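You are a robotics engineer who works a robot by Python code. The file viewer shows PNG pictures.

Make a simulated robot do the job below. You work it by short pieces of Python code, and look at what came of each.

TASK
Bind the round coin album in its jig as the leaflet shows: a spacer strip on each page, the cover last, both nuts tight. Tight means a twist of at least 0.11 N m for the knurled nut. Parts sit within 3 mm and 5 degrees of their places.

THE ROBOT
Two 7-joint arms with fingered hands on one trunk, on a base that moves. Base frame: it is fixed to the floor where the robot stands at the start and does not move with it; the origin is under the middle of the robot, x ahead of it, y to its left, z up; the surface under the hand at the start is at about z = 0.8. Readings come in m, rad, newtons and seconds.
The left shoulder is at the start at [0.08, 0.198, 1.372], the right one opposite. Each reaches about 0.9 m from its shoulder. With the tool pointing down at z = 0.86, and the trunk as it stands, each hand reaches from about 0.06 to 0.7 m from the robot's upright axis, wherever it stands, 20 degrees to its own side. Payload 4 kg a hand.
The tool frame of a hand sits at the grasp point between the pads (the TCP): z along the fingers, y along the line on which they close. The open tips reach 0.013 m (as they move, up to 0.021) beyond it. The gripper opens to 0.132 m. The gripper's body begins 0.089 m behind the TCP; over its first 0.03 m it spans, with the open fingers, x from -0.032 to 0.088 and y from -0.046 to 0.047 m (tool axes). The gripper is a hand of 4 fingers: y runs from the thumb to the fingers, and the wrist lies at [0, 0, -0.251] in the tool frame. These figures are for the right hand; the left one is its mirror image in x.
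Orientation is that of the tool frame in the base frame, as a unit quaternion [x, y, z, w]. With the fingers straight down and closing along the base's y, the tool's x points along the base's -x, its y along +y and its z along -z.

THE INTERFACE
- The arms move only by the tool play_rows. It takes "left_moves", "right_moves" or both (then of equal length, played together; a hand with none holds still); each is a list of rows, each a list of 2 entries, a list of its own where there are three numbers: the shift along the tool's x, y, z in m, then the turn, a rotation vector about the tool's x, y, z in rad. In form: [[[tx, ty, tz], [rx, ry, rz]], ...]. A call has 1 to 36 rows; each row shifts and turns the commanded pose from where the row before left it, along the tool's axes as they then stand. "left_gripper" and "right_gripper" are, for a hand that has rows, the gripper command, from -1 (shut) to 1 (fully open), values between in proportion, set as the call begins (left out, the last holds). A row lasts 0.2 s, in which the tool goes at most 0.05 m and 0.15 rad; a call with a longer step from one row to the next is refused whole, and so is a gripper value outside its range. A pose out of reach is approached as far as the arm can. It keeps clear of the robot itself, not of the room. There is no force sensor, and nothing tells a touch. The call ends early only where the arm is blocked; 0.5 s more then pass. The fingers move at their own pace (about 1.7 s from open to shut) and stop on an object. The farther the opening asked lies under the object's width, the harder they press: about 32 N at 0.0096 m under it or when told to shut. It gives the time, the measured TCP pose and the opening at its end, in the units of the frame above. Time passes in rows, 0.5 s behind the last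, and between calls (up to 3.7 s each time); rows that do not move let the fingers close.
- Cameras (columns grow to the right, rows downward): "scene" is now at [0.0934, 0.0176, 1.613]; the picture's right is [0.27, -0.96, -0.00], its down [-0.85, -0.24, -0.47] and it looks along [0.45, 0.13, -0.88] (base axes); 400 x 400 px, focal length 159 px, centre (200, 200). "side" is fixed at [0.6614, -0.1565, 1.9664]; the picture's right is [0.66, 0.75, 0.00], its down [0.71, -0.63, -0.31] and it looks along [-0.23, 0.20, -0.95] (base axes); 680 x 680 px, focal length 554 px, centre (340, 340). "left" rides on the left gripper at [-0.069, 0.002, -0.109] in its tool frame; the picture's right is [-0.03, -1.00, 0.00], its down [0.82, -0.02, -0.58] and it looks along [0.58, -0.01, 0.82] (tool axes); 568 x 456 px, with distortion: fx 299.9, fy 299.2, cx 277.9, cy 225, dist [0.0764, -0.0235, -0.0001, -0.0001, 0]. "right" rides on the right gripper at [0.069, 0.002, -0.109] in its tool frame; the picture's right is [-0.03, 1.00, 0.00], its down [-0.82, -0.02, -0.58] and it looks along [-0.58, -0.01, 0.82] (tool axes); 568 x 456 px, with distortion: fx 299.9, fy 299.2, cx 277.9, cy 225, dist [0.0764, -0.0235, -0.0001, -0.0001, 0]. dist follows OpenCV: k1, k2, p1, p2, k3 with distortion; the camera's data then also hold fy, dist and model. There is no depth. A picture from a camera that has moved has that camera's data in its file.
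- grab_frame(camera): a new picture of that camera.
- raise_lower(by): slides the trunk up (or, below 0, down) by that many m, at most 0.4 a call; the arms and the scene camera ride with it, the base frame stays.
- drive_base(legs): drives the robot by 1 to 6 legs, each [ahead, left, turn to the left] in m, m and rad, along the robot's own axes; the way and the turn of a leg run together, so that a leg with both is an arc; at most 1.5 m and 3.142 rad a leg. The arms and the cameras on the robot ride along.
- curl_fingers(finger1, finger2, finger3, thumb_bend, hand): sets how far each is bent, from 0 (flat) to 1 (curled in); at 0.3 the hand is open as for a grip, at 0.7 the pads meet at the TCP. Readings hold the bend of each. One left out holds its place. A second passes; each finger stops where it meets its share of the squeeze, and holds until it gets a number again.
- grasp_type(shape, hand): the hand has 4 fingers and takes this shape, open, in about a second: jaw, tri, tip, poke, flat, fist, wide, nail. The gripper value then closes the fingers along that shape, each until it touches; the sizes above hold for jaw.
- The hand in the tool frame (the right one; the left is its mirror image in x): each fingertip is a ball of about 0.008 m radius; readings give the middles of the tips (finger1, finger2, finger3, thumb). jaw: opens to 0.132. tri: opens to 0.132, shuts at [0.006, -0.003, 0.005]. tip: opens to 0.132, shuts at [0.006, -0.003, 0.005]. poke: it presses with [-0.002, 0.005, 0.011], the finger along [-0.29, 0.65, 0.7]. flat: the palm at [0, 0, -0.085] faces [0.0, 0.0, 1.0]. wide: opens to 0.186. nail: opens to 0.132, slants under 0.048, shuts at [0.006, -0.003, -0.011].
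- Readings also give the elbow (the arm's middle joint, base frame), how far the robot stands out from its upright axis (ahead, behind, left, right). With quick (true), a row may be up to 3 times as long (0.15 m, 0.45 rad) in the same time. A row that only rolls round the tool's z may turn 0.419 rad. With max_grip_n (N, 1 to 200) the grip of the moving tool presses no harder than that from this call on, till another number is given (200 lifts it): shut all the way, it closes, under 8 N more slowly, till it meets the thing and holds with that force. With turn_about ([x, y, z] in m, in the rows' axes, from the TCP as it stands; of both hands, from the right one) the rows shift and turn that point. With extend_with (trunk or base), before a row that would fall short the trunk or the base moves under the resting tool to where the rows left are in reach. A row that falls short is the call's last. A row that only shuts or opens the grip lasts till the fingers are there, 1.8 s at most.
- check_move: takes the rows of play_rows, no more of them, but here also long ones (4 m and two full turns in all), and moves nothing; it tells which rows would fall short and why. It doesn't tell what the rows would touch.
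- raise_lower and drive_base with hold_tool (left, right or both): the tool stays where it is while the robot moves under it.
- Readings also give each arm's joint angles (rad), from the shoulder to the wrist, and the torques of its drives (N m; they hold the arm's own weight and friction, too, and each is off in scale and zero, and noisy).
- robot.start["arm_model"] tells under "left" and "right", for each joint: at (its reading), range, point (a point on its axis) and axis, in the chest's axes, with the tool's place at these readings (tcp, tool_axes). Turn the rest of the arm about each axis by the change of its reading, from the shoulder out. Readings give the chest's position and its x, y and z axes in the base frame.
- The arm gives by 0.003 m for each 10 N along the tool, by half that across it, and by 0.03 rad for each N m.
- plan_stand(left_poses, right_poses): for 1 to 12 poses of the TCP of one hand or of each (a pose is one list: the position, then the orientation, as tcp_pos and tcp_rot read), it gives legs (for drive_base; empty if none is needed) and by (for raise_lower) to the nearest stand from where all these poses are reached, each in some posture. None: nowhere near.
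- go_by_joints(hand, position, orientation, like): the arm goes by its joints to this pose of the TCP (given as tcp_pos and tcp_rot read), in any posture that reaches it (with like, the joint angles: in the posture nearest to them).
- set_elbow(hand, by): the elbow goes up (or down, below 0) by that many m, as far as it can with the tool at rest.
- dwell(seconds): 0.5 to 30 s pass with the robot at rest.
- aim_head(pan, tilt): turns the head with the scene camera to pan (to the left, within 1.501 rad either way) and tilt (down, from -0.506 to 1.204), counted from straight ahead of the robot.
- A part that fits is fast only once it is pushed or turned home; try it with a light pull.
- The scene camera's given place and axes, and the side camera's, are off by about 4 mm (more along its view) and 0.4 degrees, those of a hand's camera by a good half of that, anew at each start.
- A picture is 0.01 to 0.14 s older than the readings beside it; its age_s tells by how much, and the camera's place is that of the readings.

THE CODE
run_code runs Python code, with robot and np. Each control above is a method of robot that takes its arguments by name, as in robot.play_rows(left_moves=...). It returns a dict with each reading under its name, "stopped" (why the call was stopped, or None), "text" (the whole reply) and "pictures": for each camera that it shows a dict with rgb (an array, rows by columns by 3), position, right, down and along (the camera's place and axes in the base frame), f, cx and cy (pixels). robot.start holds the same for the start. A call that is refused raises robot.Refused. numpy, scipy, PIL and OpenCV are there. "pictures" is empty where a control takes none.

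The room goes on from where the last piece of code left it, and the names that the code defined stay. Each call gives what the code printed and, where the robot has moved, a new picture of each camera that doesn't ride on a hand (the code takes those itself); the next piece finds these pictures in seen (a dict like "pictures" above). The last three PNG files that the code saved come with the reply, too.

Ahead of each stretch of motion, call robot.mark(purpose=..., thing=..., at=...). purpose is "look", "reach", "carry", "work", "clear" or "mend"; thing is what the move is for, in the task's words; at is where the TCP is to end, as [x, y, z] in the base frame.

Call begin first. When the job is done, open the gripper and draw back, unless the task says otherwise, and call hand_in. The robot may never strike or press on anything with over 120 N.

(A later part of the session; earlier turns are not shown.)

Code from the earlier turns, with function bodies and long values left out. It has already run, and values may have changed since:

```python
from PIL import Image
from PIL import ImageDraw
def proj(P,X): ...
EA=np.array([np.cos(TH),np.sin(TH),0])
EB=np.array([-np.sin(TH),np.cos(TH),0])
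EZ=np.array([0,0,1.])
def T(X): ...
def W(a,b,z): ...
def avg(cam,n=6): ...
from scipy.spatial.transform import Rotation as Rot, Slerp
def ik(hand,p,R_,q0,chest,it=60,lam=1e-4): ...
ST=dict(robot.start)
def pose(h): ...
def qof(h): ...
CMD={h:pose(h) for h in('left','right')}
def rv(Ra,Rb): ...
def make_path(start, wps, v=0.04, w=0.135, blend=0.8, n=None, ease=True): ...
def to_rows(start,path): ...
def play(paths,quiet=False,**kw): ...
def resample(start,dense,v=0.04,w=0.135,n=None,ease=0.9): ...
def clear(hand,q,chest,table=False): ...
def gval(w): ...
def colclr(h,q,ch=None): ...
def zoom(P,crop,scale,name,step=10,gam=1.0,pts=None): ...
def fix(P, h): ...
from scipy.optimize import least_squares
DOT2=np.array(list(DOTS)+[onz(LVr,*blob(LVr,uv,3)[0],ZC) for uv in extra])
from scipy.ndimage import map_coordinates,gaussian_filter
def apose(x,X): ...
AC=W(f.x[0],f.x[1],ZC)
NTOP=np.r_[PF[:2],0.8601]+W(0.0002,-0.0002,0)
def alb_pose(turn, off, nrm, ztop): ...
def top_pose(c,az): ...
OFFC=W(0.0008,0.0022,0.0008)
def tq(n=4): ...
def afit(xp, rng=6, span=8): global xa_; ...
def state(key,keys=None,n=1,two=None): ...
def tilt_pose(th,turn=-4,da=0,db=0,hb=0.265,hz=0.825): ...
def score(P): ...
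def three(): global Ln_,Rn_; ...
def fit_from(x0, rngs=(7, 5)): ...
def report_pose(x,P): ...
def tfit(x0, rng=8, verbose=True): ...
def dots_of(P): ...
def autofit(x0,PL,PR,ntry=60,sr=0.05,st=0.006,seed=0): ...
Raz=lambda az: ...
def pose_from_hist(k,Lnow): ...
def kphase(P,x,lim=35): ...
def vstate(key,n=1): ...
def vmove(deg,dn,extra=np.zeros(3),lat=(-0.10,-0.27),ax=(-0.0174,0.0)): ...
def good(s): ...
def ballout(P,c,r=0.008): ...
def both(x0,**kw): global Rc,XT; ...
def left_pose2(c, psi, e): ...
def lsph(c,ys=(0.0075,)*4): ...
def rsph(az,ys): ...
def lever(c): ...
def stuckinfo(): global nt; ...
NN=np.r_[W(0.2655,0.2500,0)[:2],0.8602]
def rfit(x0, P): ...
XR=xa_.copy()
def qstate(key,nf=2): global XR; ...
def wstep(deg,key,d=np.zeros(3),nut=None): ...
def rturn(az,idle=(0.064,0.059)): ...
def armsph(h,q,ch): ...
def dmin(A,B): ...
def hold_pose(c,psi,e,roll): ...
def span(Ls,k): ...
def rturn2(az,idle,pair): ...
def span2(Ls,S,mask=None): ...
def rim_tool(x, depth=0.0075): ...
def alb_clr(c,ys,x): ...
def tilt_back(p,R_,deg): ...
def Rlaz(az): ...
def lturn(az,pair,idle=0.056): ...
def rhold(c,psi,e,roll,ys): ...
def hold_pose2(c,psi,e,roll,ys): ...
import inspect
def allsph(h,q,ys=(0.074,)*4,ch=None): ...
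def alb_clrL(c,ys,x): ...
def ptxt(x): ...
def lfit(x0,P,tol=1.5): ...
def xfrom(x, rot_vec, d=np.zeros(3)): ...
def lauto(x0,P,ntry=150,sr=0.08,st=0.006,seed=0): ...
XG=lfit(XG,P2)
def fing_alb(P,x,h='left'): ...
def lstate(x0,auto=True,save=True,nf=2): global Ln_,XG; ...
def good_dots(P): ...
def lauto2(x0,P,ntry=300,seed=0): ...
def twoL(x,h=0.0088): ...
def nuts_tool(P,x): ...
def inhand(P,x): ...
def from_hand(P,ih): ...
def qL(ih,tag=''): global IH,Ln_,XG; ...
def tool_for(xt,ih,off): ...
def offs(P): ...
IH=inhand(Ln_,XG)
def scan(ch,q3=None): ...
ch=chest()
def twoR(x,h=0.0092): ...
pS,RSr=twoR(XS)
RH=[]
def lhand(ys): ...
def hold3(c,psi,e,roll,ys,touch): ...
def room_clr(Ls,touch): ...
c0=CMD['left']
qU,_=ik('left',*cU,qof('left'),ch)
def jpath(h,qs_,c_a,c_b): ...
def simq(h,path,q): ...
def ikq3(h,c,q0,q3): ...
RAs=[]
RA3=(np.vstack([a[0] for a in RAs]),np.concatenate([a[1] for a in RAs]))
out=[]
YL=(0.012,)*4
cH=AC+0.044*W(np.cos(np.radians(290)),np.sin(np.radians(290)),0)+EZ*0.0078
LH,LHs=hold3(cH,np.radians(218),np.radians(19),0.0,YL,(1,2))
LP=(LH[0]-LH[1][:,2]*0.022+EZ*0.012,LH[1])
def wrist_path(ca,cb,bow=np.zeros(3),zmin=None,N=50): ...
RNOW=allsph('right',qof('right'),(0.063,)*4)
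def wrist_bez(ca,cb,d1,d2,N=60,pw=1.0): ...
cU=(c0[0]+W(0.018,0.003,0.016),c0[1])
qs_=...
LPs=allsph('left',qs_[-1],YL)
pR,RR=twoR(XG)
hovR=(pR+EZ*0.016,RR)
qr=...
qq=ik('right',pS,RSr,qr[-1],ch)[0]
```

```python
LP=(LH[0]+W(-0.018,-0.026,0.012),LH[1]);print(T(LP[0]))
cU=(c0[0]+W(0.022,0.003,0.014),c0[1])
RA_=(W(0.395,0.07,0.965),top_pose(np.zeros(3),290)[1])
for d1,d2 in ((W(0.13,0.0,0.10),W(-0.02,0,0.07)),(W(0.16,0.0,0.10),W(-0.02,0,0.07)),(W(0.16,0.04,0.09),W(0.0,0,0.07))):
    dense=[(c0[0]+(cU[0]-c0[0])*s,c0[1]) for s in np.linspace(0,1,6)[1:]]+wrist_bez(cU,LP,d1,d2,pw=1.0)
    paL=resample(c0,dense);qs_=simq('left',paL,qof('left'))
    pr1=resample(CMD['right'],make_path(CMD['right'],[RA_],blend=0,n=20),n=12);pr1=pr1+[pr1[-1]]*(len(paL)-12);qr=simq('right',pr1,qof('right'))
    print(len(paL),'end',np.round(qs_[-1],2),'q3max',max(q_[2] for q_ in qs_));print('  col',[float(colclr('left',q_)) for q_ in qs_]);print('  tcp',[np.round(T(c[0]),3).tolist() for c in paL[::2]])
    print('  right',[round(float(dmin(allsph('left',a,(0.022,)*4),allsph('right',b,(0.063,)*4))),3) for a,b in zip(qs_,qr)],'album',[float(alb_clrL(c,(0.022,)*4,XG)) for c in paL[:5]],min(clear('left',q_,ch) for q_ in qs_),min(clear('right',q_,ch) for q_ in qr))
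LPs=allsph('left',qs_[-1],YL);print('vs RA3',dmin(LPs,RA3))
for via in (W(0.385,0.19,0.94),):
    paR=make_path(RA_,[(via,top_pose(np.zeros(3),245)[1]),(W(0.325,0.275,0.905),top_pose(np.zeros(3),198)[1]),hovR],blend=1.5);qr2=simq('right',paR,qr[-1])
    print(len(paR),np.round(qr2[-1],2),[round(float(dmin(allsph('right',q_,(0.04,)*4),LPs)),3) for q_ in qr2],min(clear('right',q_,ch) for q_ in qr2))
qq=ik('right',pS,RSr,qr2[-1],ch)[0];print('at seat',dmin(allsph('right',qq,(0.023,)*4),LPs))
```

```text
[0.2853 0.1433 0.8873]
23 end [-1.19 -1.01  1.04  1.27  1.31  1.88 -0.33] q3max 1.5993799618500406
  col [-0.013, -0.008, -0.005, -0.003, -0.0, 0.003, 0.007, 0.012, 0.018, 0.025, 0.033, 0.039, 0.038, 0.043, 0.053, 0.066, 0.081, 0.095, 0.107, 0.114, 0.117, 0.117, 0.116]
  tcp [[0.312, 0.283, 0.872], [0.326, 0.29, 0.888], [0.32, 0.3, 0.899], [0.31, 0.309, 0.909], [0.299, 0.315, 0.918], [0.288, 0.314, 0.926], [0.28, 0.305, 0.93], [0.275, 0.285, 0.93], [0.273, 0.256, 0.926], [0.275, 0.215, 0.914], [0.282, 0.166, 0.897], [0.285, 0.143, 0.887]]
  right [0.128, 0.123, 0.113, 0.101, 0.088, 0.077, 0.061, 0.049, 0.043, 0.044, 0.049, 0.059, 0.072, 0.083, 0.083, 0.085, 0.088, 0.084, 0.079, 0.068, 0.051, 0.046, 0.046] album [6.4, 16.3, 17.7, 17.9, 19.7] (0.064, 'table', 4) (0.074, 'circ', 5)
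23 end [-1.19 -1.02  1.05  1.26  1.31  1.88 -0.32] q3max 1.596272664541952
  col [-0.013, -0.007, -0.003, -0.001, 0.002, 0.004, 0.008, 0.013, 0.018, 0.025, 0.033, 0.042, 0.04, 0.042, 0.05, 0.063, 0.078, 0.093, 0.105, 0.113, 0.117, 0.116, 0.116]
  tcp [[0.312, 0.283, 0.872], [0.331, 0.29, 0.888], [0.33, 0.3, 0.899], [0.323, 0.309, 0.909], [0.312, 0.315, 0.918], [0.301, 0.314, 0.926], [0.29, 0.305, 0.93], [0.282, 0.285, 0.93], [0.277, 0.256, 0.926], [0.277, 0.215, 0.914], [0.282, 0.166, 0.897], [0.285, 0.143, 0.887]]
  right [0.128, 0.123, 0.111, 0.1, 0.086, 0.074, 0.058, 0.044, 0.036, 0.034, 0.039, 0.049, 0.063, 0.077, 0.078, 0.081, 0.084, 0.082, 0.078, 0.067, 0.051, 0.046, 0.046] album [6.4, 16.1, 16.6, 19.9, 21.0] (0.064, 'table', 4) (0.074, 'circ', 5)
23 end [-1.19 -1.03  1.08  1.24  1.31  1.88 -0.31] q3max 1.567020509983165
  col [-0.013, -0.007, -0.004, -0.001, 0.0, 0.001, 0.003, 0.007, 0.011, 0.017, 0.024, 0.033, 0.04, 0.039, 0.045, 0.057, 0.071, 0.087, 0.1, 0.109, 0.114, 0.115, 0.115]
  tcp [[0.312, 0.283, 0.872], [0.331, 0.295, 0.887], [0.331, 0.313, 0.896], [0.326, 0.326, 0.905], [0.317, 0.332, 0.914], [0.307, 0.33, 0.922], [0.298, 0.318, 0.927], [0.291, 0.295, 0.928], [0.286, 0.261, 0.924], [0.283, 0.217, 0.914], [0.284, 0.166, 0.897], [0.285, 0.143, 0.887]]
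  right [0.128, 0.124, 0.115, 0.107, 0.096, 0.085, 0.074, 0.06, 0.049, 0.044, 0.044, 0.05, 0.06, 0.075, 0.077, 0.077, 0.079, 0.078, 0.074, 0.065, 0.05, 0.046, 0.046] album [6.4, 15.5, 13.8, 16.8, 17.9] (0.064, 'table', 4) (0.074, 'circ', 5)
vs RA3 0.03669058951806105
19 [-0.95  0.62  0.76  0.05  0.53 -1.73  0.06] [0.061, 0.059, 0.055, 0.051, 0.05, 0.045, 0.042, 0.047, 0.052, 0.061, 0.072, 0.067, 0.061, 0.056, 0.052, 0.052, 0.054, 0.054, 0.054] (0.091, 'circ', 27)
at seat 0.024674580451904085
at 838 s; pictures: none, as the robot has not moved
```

```python
dense=[(c0[0]+(cU[0]-c0[0])*s,c0[1]) for s in np.linspace(0,1,6)[1:]]+wrist_bez(cU,LP,W(0.14,0.0,0.10),W(-0.02,0,0.07));paL=resample(c0,dense)
pr1=resample(CMD['right'],make_path(CMD['right'],[RA_],blend=0,n=20),n=11);pr1=pr1+[pr1[-1]]*(len(paL)-11)
print([float(alb_clrL(c,(0.012,)*4,XG)) for c in paL[4:]])
ck=robot.check_move(left_moves=to_rows(c0,paL),right_moves=to_rows(CMD['right'],pr1))['text'];print(ck[:400])
assert ck.startswith('every')
robot.mark(purpose='reach',thing='coin album (left hand to steady it)',at=[float(v) for v in LP[0]])
r=play({'left':paL[:5],'right':pr1[:5]},quiet=True,right_gripper=gval(0.031));assert not r['stopped']
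r=play({'left':paL[5:],'right':pr1[5:]},left_gripper=gval(0.008));print(colclr('left',qof('left')))
Ln_=fix(avg('left',3),'left');Rn_=fix(avg('right',3),'right')
Image.fromarray(Ln_['rgb']).resize((1136,912),Image.BICUBIC).save('l.png');Image.fromarray(Rn_['rgb']).resize((1136,912),Image.BICUBIC).save('r.png')
```

```text
[21.7, 25.3, 28.8, 32.6, 37.1, 41.1, 41.7, 42.0, 42.2, 42.1, 41.2, 40.1, 41.1, 42.7, 36.5, 28.8, 24.6, 28.8, 31.6]
every row is in reach
left fingertips at the last pose, as now bent (base frame): [[0.123, 0.301, 0.903], [0.12, 0.291, 0.868], [0.163, 0.279, 0.868], [0.167, 0.291, 0.903]]
right fingertips at the last pose, as now bent (base frame): [[0.255, 0.228, 0.956], [0.225, 0.247, 0.956], [0.295, 0.352, 0.959], [0.325, 0.332, 0.959]]
left tab [0.2856 0.1434 0.887 ] err mm [ 0.3  0.1 -0.3] mrad [-7. -2.  1.] w 0.0082 q [-1.19 -1.03  1.11  1.19  1.31  1.88 -0.3 ] clr (0.064, 'table', 4)
right tab [0.393  0.067  0.9635] err mm [-2.  -3.  -1.5] mrad [13.  2. 12.] w 0.0308 q [-0.56 -0.23  1.49  0.6   0.86 -2.34 -1.84] clr (0.091, 'circ', 27)
t 844.7 chest [-0.0418 -0.0591  1.344 ]
0.113
at 845 s; pictures: scene, side, l.png, r.png
```

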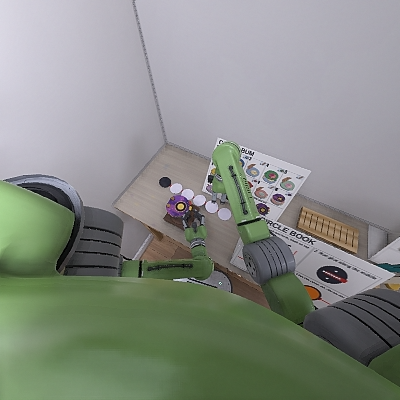

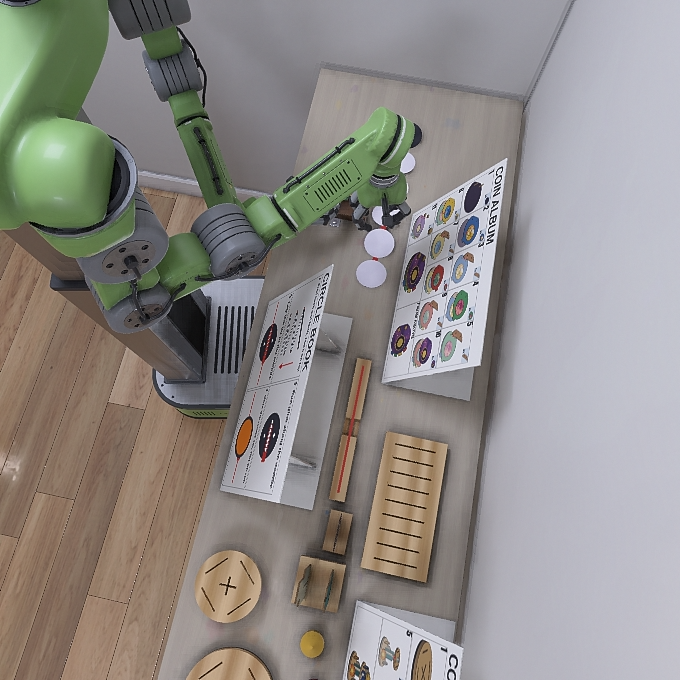

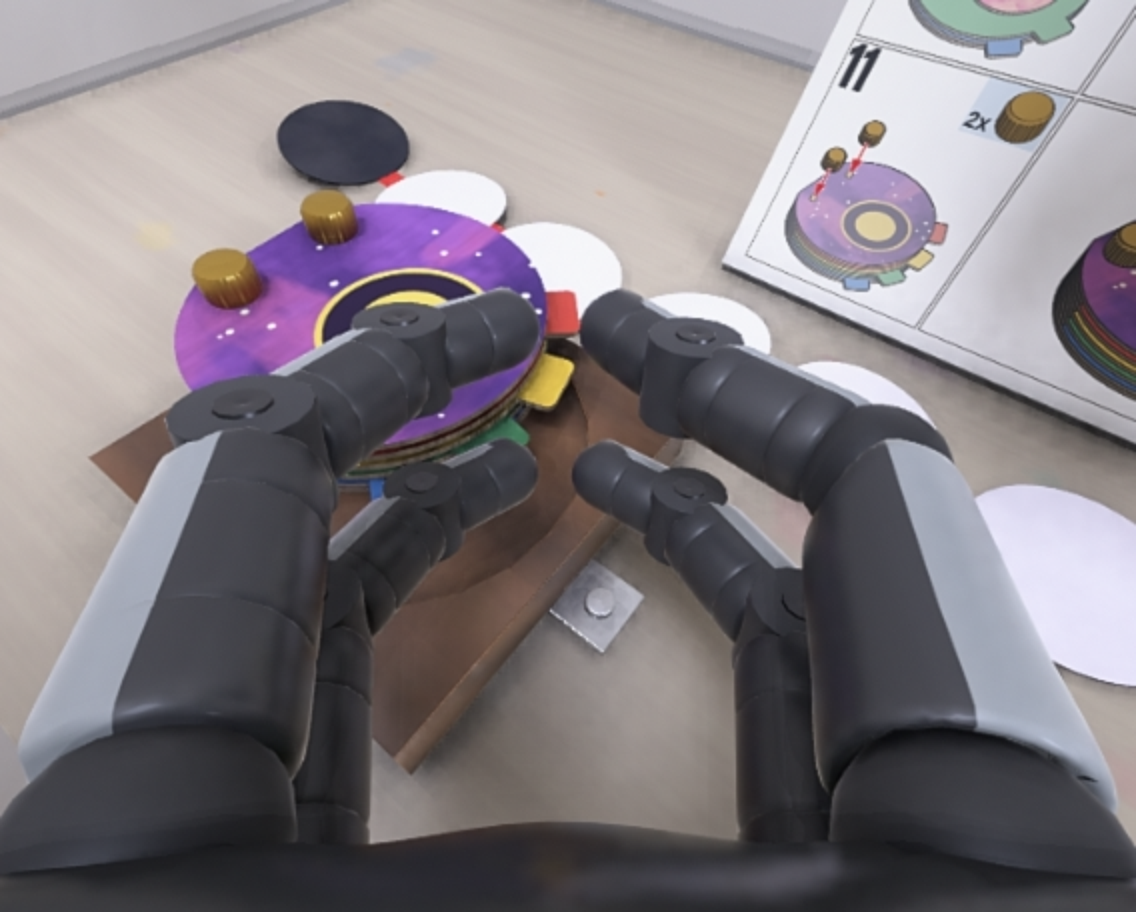

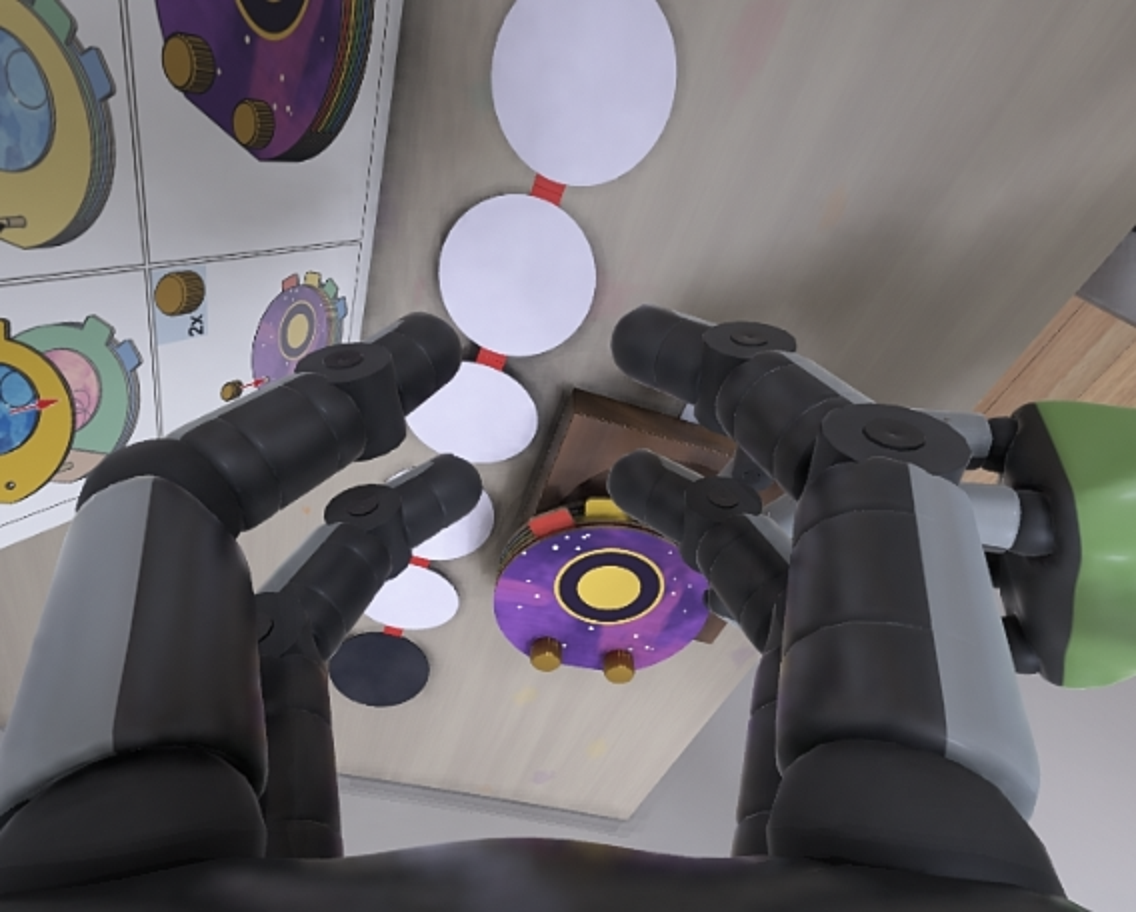

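```python
XA=XG.copy();pR,RR=twoR(XA);hovR=(pR+EZ*0.018-OFFC*[1,1,0],RR)
paR=make_path(CMD['right'],[(W(0.385,0.19,0.94),top_pose(np.zeros(3),245)[1]),(W(0.325,0.275,0.905),top_pose(np.zeros(3),198)[1]),hovR],blend=1.5)
ck=robot.check_move(right_moves=to_rows(CMD['right'],paR+[(pR,RR),(pS,RSr)]))['text'];print(ck[:400],len(paR));print([float(alb_clr(c,(0.023,)*4,XA)) for c in paR[-7:]])
assert ck.startswith('every')
robot.mark(purpose='mend',thing='coin album (right hand to both nuts)',at=[float(v) for v in pR])
r=play({'right':paR})
def rstate(x0,save=True,nf=2,auto=True):
    global XR,Rn_
    Rn_=fix(avg('right',nf),'right');P=Rn_
    x=lauto2(x0,P,ntry=100) if auto else x0
    XR=lfit(x,P);ptxt(XR);fing_alb(P,XR,'right')
    print('nuts',nuts_tool(P,XR),'normal in tool',np.round(1000*Rot.from_rotvec(XR[:3]).apply(EZ)@P['toolR'])[:2],'hand err',np.round(1000*T(pose('right')[0]-CMD['right'][0]),1),'tips',np.round(1000*np.array(ST['right_fingertips']),1).tolist())
    if save: zoom(P,(60,0,500,380),3,'r.png',pts=proj(P,apose(XR,DOT2)),gam=0.8)
rstate(XA)
print('arms',dmin(allsph('left',qof('left'),YL),allsph('right',qof('right'),(0.023,)*4)))
Ln_=fix(avg('left',2),'left');Image.fromarray(Ln_['rgb']).resize((1136,912),Image.BICUBIC).save('l.png')
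```

```text
every row is in reach
right fingertips at the last pose, as now bent (base frame): [[0.056, 0.382, 0.855], [0.086, 0.402, 0.857], [0.111, 0.364, 0.856], [0.082, 0.343, 0.856]] 19
[41.5, 33.9, 26.6, 19.7, 15.1, 12.8, 12.0]
left tab [0.2855 0.1456 0.8881] err mm [0.2 2.3 0.8] mrad [-6. -1. -0.] w 0.0082 q [-1.19 -1.04  1.12  1.2   1.31  1.88 -0.3 ] clr (0.064, 'table', 4)
right tab [0.3031 0.2782 0.8796] err mm [ 0.9 -1.8 -2. ] mrad [ -1. -11.   6.] w 0.0308 q [-0.95  0.58  0.81  0.05  0.52 -1.72  0.06] clr (0.125, 'table', 4)
t 849.4 chest [-0.0419 -0.0577  1.3429]
matched 10 of 51
dots 10 rms 0.17
centre [0.3069 0.2426 0.8493] normal [4. 3.] turn 3.5
tips in album frame (a,b,z,r) [[-19.4, 60.4, 23.8, 63.5], [16.5, 60.0, 24.9, 62.2], [16.2, 13.6, 25.0, 21.2], [-20.0, 13.0, 24.9, 23.9]] z [0.873  0.8739 0.8742 0.8743]
nuts [[20.4, 2.7, 18.0], [-23.3, 2.9, 18.6]] normal in tool [-10.   4.] hand err [ 0.9 -1.8 -2. ] tips [[17.8, 23.4, 5.7], [-18.1, 23.3, 5.0], [-18.2, -23.1, 4.7], [18.0, -24.0, 4.4]]
arms 0.056571689724683995
at 849 s; pictures: scene, side, r.png, l.png
```

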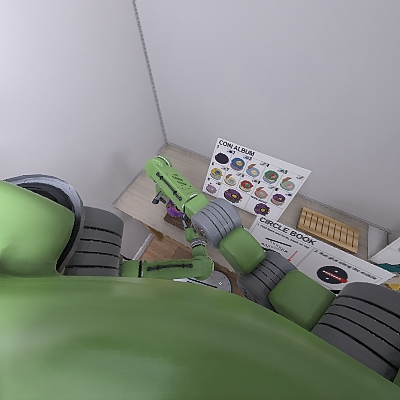

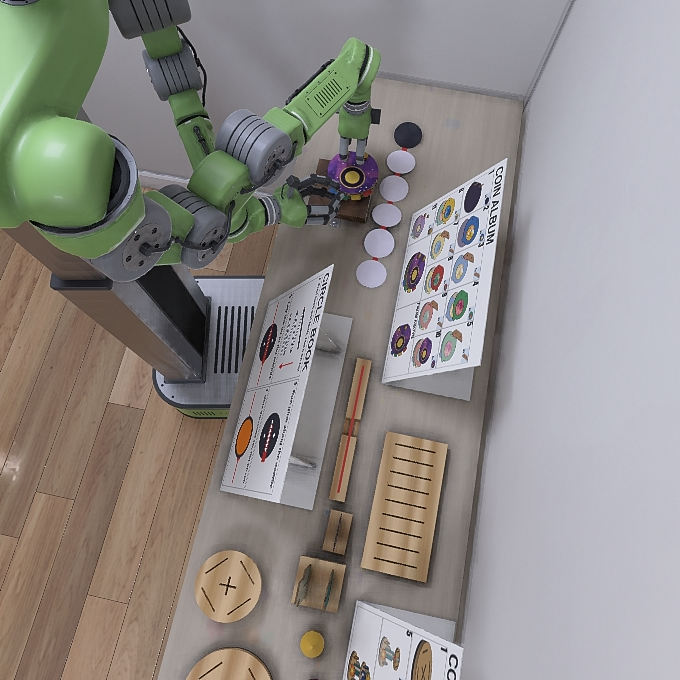

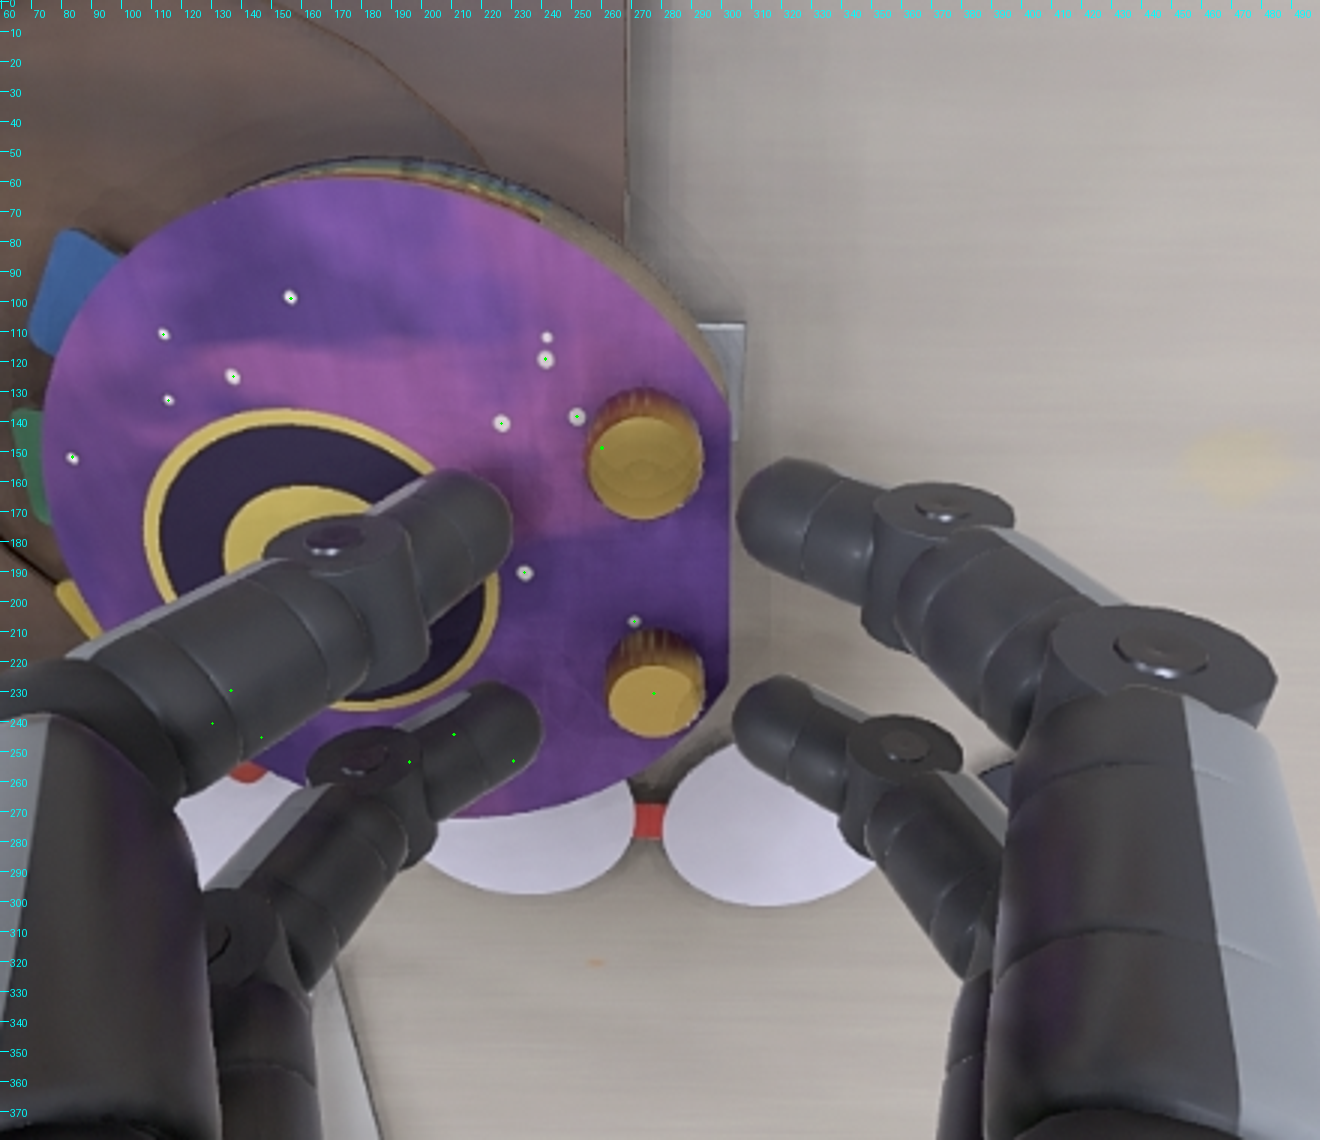

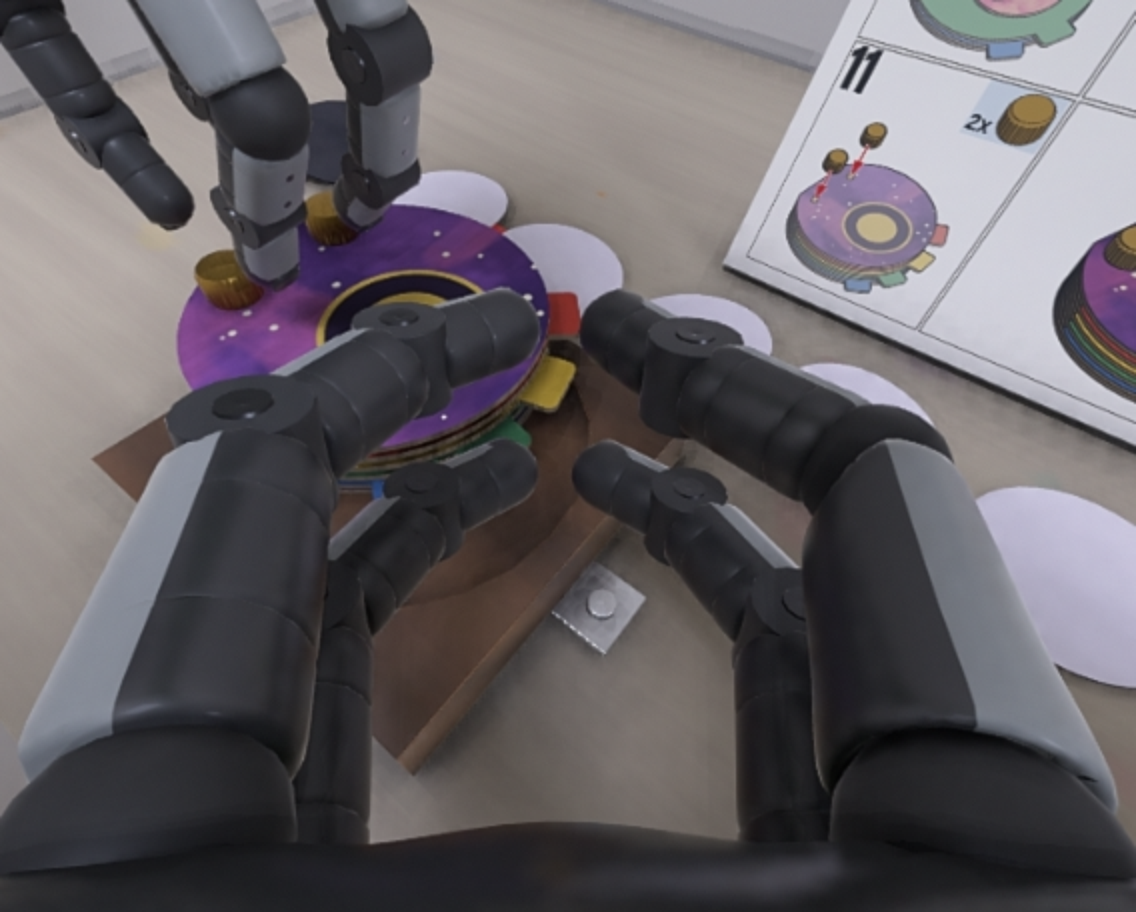

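```python
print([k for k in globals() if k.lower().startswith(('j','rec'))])
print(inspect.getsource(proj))
def rect(P,z,box,res=0.0002):
    A,B=np.meshgrid(np.arange(box[0],box[1],res),np.arange(box[3],box[2],-res));X=A[...,None]*EA+B[...,None]*EB+z*EZ;uv=proj(P,X)
    return np.stack([map_coordinates(P['rgb'][...,k].astype(float),[uv[...,1],uv[...,0]],order=1) for k in range(3)],-1)
Rn_=fix(avg('right',5),'right');zj=apose(XR,AC)[2]-0.0228
box=(0.205,0.37,0.13,0.30);im=rect(Rn_,zj,box,0.00016);im=Image.fromarray(np.clip(255*(im/255)**0.6,0,255).astype(np.uint8));d=ImageDraw.Draw(im)
px=lambda a,b:((a-box[0])/0.00016,(box[3]-b)/0.00016)
for t in np.radians(np.arange(0,360,6)):
    x,y=px(0.2876+0.06*np.cos(t),0.2102+0.06*np.sin(t));d.ellipse([x-1,y-1,x+1,y+1],fill='lime')
for sa in(-1,1):
    for sb in(-1,1): x,y=px(0.2876+0.07*sa,0.2102+0.07*sb);d.ellipse([x-2,y-2,x+2,y+2],fill='cyan')
im.save('r.png')
```

```text
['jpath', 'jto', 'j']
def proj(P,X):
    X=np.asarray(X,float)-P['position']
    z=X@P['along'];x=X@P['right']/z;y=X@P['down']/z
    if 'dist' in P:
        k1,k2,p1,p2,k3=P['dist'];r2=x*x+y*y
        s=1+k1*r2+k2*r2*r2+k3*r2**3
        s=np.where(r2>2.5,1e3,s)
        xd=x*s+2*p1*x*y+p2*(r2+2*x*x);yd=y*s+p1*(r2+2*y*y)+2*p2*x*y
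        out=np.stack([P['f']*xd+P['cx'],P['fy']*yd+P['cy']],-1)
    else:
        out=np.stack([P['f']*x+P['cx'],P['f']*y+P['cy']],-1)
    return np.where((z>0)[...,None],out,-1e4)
at 849 s; pictures: r.png
```

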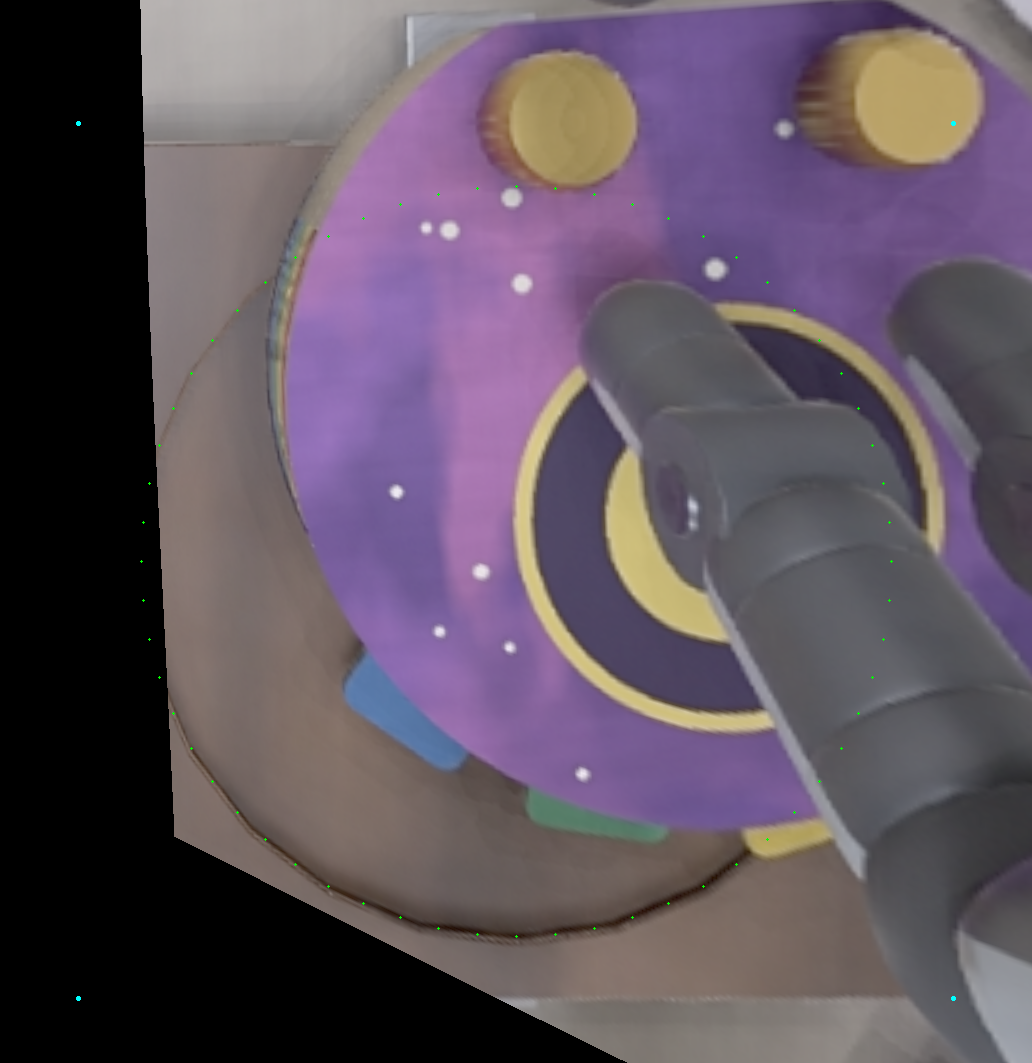

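```python
def qH(h,ih,tag=''):
    global XR,Rn_,IH
    P=fix(robot.grab_frame(camera=h)['pictures'][h],h);Rn_=P;D=good_dots(P);x0=from_hand(P,ih);best=(-1,x0,{})
    m=apose(x0,(NN+NTOP)/2);ax=P['toolR'][:,0]
    for dr in (0,0.04,-0.04,0.09,-0.09):
        x=np.zeros(12);x[:3]=(Rot.from_rotvec(ax*dr)*Rot.from_rotvec(x0[:3])).as_rotvec();x[3:6]=m-apose(x,(NN+NTOP)/2)
        for tol in (10,4,1.5,0.9):
            uv=proj(P,apose(x,DOT2));d=np.linalg.norm(uv[:,None]-D[None],axis=2);j=d.argmin(1);o={i:D[j[i]] for i in range(len(uv)) if d[i].min()<tol and d[:,j[i]].argmin()==i}
            if len(o)<5: o={};break
            x[:6]=least_squares(lambda y:((proj(P,apose(y,DOT2[list(o)]))-np.array(list(o.values())))/(tol/6)).ravel(),x[:6],x_scale=0.001,loss='cauchy',max_nfev=15).x
        if len(o)>best[0]: best=(len(o),x.copy(),o)
        if len(o)>=9: break
    XR=best[1];IH=inhand(P,XR);nt=np.array(nuts_tool(P,XR));nr=1000*(Rot.from_rotvec(XR[:3]).apply(EZ)@P['toolR'])[:2]
    print(tag,'t',ST['time'],'dots',best[0],'nuts',nt.tolist(),'normal in tool',np.round(nr),'err',np.round(1000*T(pose(h)[0]-CMD[h][0]),1),'tips',np.round(1000*np.array(ST[h+'_fingertips']),1).tolist(),end=' ');ptxt(XR)
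    return best[0],nt,nr
def offsR(P): return P['toolp']-CMD['right'][0],CMD['right'][1].T@P['toolR']
c0=CMD['right'];dv=np.array([-0.0014,0.0027,0.0152]);pa=[(c0[0]+c0[1]@(dv*[min(1,2*s),min(1,2*s),s]),c0[1]@Rot.from_rotvec([0,0.008*s,0]).as_matrix()) for s in (0.2,0.55,0.85,1.0)]
print(Rot.from_rotvec(XR[:3]).apply(EZ)@(Rn_['toolR']@Rot.from_rotvec([0,0.008,0]).as_matrix()))
r=play({'right':pa},quiet=True);assert not r['stopped']
rstate(XR);IH=inhand(Rn_,XR)
```

```text
[-0.0023  0.0035 -1.    ]
matched 12 of 58
dots 12 rms 0.18
centre [0.3061 0.2415 0.8491] normal [0. 3.] turn 3.6
tips in album frame (a,b,z,r) [[-16.7, 62.2, 8.9, 64.4], [19.2, 61.4, 9.6, 64.4], [18.5, 15.0, 9.6, 23.8], [-17.7, 14.8, 9.8, 23.1]] z [0.8578 0.8585 0.8586 0.8588]
nuts [[22.8, 1.0, 3.0], [-21.0, 1.6, 3.2]] normal in tool [-1.  8.] hand err [ 2.  -0.7 -2.3] tips [[17.8, 23.4, 5.7], [-18.1, 23.3, 5.0], [-18.2, -23.1, 4.7], [18.0, -24.0, 4.4]]
at 851 s; pictures: scene, side, r.png
```

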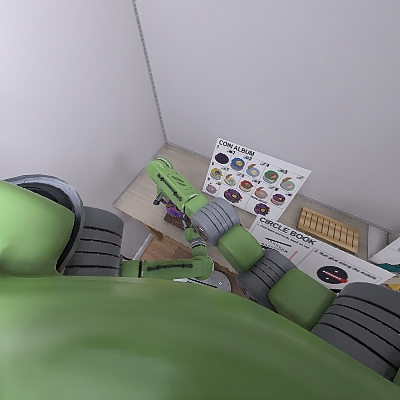

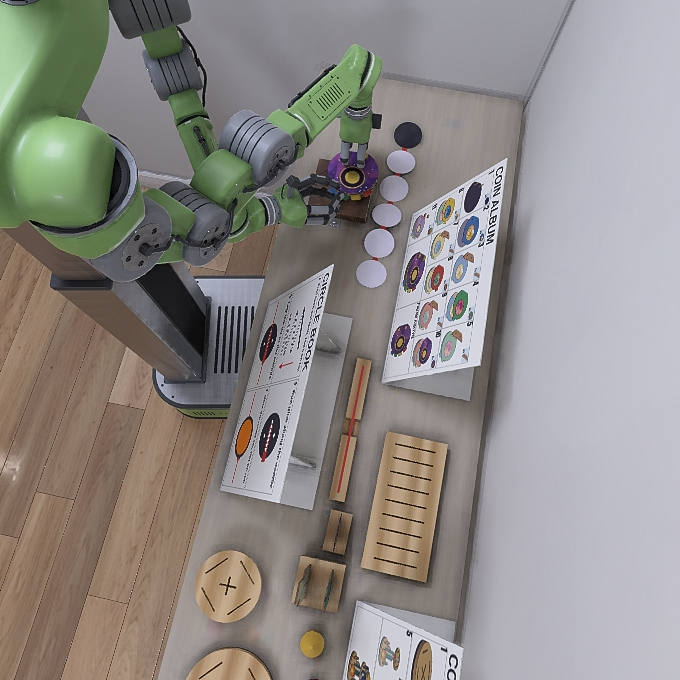

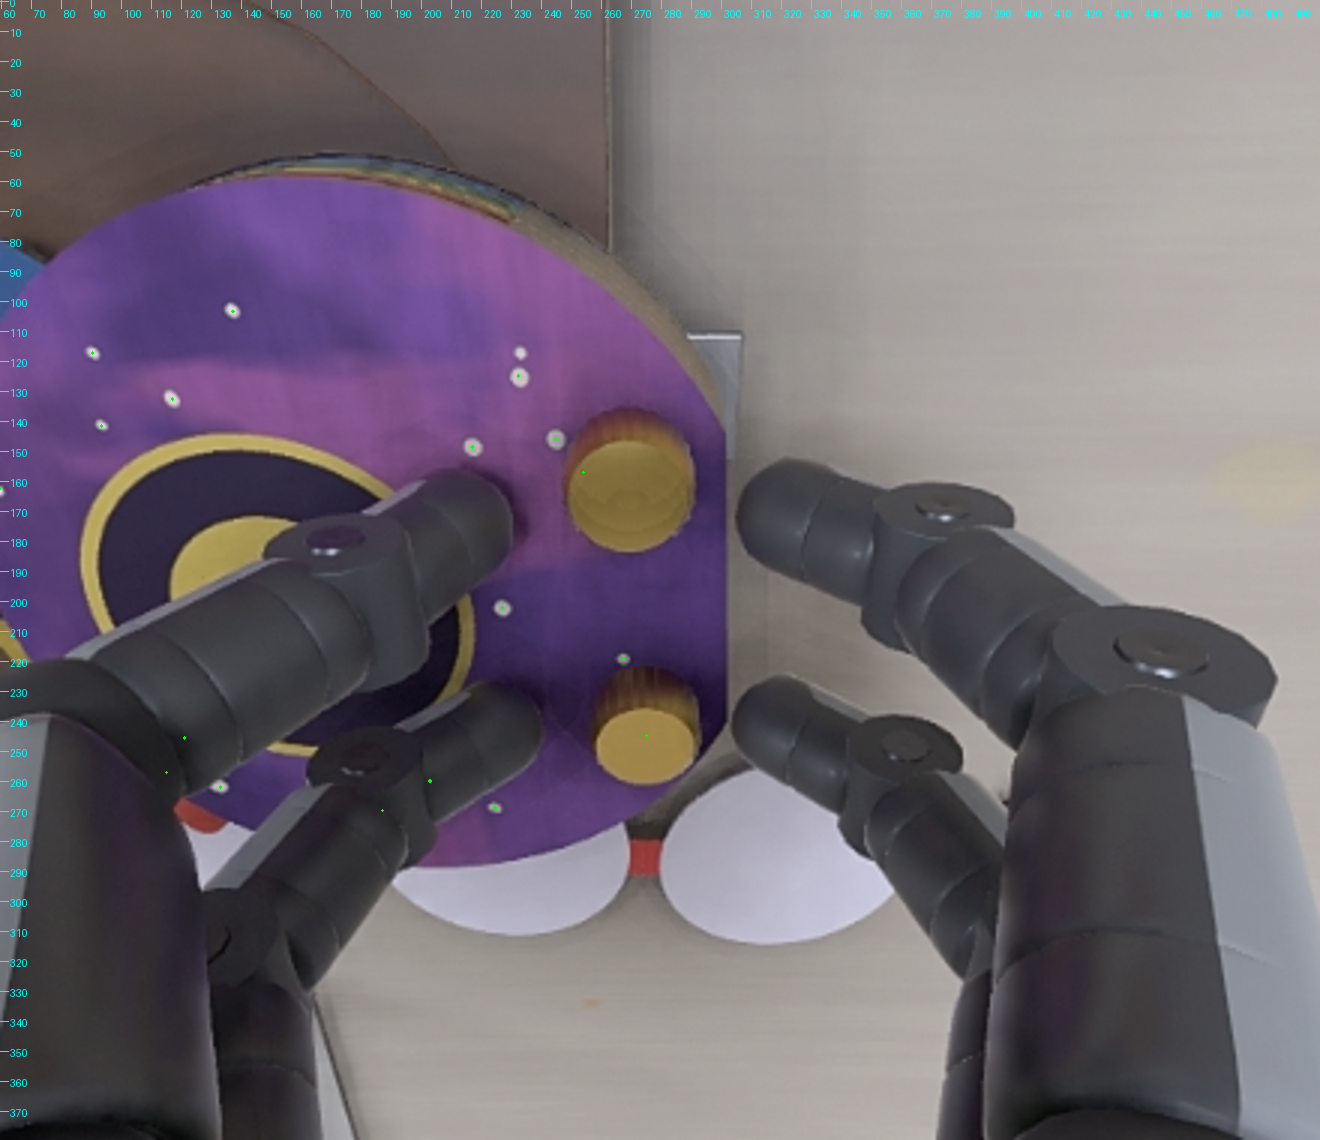

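```python
c0=CMD['right'];c1=(c0[0]+c0[1]@np.array([0.0005,0.001,0.0]),c0[1])
r=play({'right':[c1]*3},right_gripper=gval(0.0135),max_grip_n=8,quiet=True)
n,nt,nr=qH('right',IH,'gripped')
assert n>=7 and nt[:,2].max()<4.0
Xt=alb_pose(0,(-0.5,-0.8),(3,2),0.86);Xt[5]+=apose(XR,AC)[2]+0.0005-apose(Xt,AC)[2]
ct=tool_for(Xt,IH,offsR(Rn_));pa=make_path(CMD['right'],[(ct[0],ct[1],0.008)],blend=0.9);print(len(pa),T(ct[0]-CMD['right'][0]))
robot.mark(purpose='mend',thing='coin album (slide into its recess)',at=[float(v) for v in ct[0]])
r=play({'right':pa});n,nt,nr=qH('right',IH,'slid')
def jigview(P,zj,name='r.png',box=(0.205,0.37,0.13,0.30),cen=(0.2876,0.2102)):
    im=rect(P,zj,box,0.00016);im=Image.fromarray(np.clip(255*(im/255)**0.6,0,255).astype(np.uint8));d=ImageDraw.Draw(im)
    px=lambda a,b:((a-box[0])/0.00016,(box[3]-b)/0.00016)
    for t in np.radians(np.arange(0,360,6)):
        x,y=px(cen[0]+0.06*np.cos(t),cen[1]+0.06*np.sin(t));d.ellipse([x-1,y-1,x+1,y+1],fill='lime')
    for s in np.linspace(-0.07,0.07,15):
        for a,b in ((s,-0.07),(s,0.0667),(-0.07,s),(0.07,s)): x,y=px(cen[0]+a,cen[1]+b);d.ellipse([x-1,y-1,x+1,y+1],fill='cyan')
    im.save(name)
jigview(Rn_,0.8265,cen=T(apose(XR,AC))[:2])
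Ln_=fix(avg('left',2),'left');zoom(Ln_,(60,60,380,320),4,'l.png',gam=0.8)
```

```text
gripped t 851.7 dots 9 nuts [[22.9, -0.3, 3.3], [-20.9, 0.4, 3.8]] normal in tool [-11.   9.] err [ 3.  -1.9 -1.8] tips [[16.9, 14.1, 5.4], [-17.5, 14.8, 4.4], [-17.5, -15.1, 5.2], [17.8, -14.8, 5.3]] centre [0.3074 0.2412 0.8491] normal [8. 5.] turn 3.6
8 [-0.0179 -0.0319  0.0006]
left tab [0.2858 0.1459 0.888 ] err mm [0.5 2.6 0.7] mrad [-6. -1. -0.] w 0.0082 q [-1.19 -1.04  1.12  1.2   1.31  1.88 -0.3 ] clr (0.064, 'table', 4)
right tab [0.2871 0.2498 0.8658] err mm [ 2.2 -2.  -1.2] mrad [ -8. -13.   8.] w 0.0164 q [-0.96  0.34  1.04  0.06  0.53 -1.73  0.14] clr (0.11, 'table', 4)
t 853.8 chest [-0.0411 -0.0567  1.343 ]
slid t 853.8 dots 9 nuts [[22.7, -0.1, 2.9], [-21.0, 0.9, 3.5]] normal in tool [-10. -16.] err [ 2.2 -2.  -1.2] tips [[18.0, 12.7, 4.9], [-17.5, 14.8, 4.4], [-18.9, -13.6, 4.4], [17.8, -14.8, 5.3]] centre [0.2874 0.212  0.8504] normal [  6. -26.] turn 0.7
at 854 s; pictures: scene, side, r.png, l.png
```

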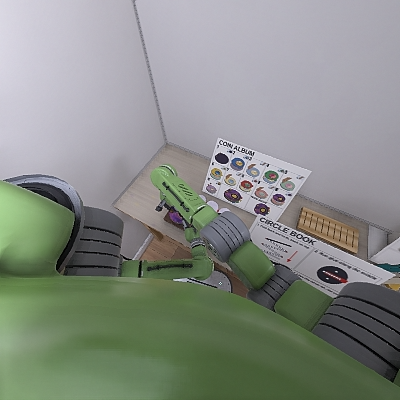

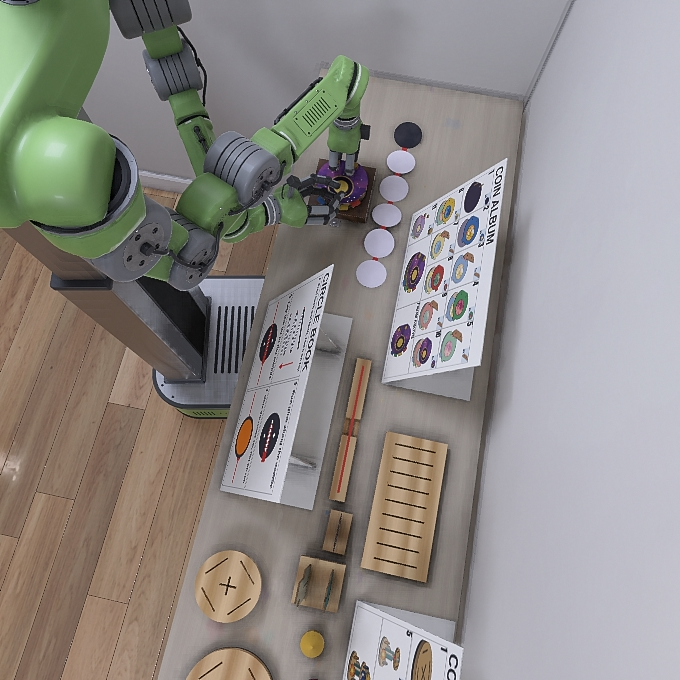

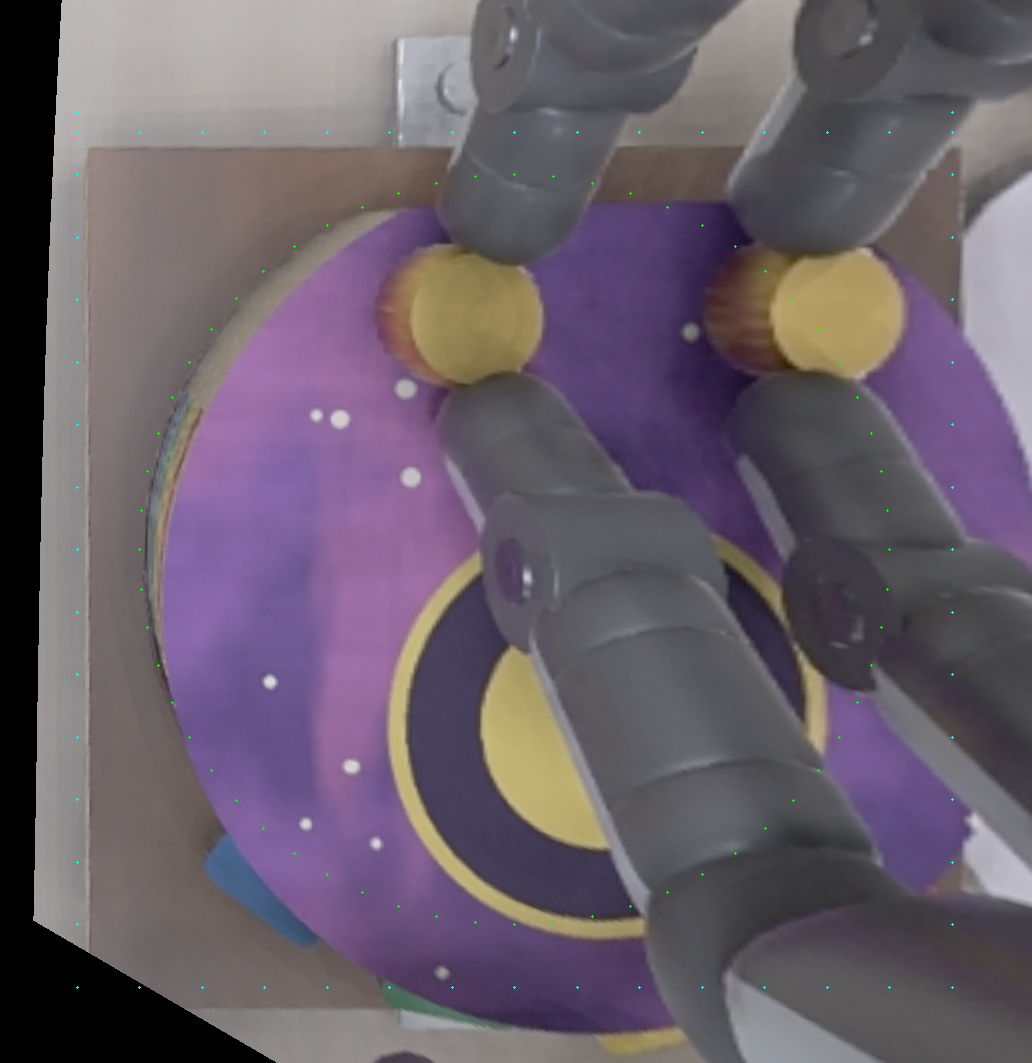

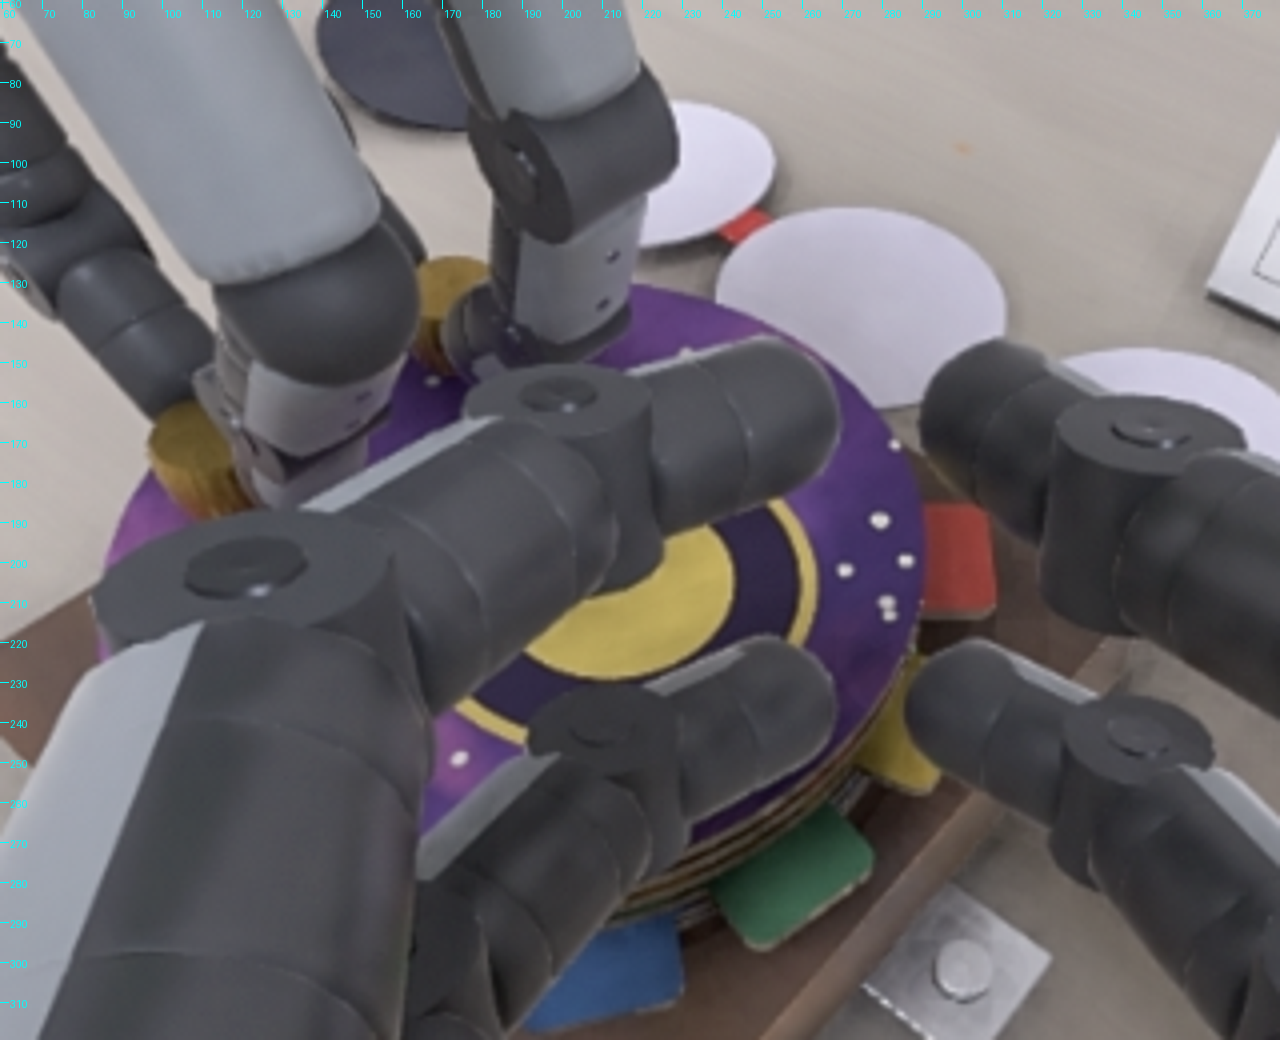

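```python
c0=CMD['right'];pa=[(c0[0]+W(*d)*1e-3,c0[1]) for d in ((0.4,-1.0,0),(0.9,-2.4,-0.2),(1.2,-3.2,-0.8),(1.2,-3.2,-1.8),(1.2,-3.1,-2.6))]
robot.mark(purpose='mend',thing='coin album (seat in its recess)',at=[float(v) for v in pa[-1][0]])
r=play({'right':pa},quiet=True);n,nt,nr=qH('right',IH,'seated')
jigview(Rn_,0.8272,cen=T(apose(XR,AC))[:2])
Ln_=fix(avg('left',2),'left');zoom(Ln_,(60,60,380,320),4,'l.png',gam=0.8)
```

```text
seated t 855.1 dots 9 nuts [[22.8, -0.1, 2.9], [-20.9, 1.2, 3.5]] normal in tool [-11.   9.] err [ 1.3 -0.8 -1.4] tips [[18.0, 12.7, 4.9], [-18.1, 15.0, 5.2], [-18.9, -13.6, 4.4], [18.1, -14.5, 3.9]] centre [0.2879 0.2096 0.8481] normal [8. 0.] turn 0.9
at 855 s; pictures: scene, side, r.png, l.png
```

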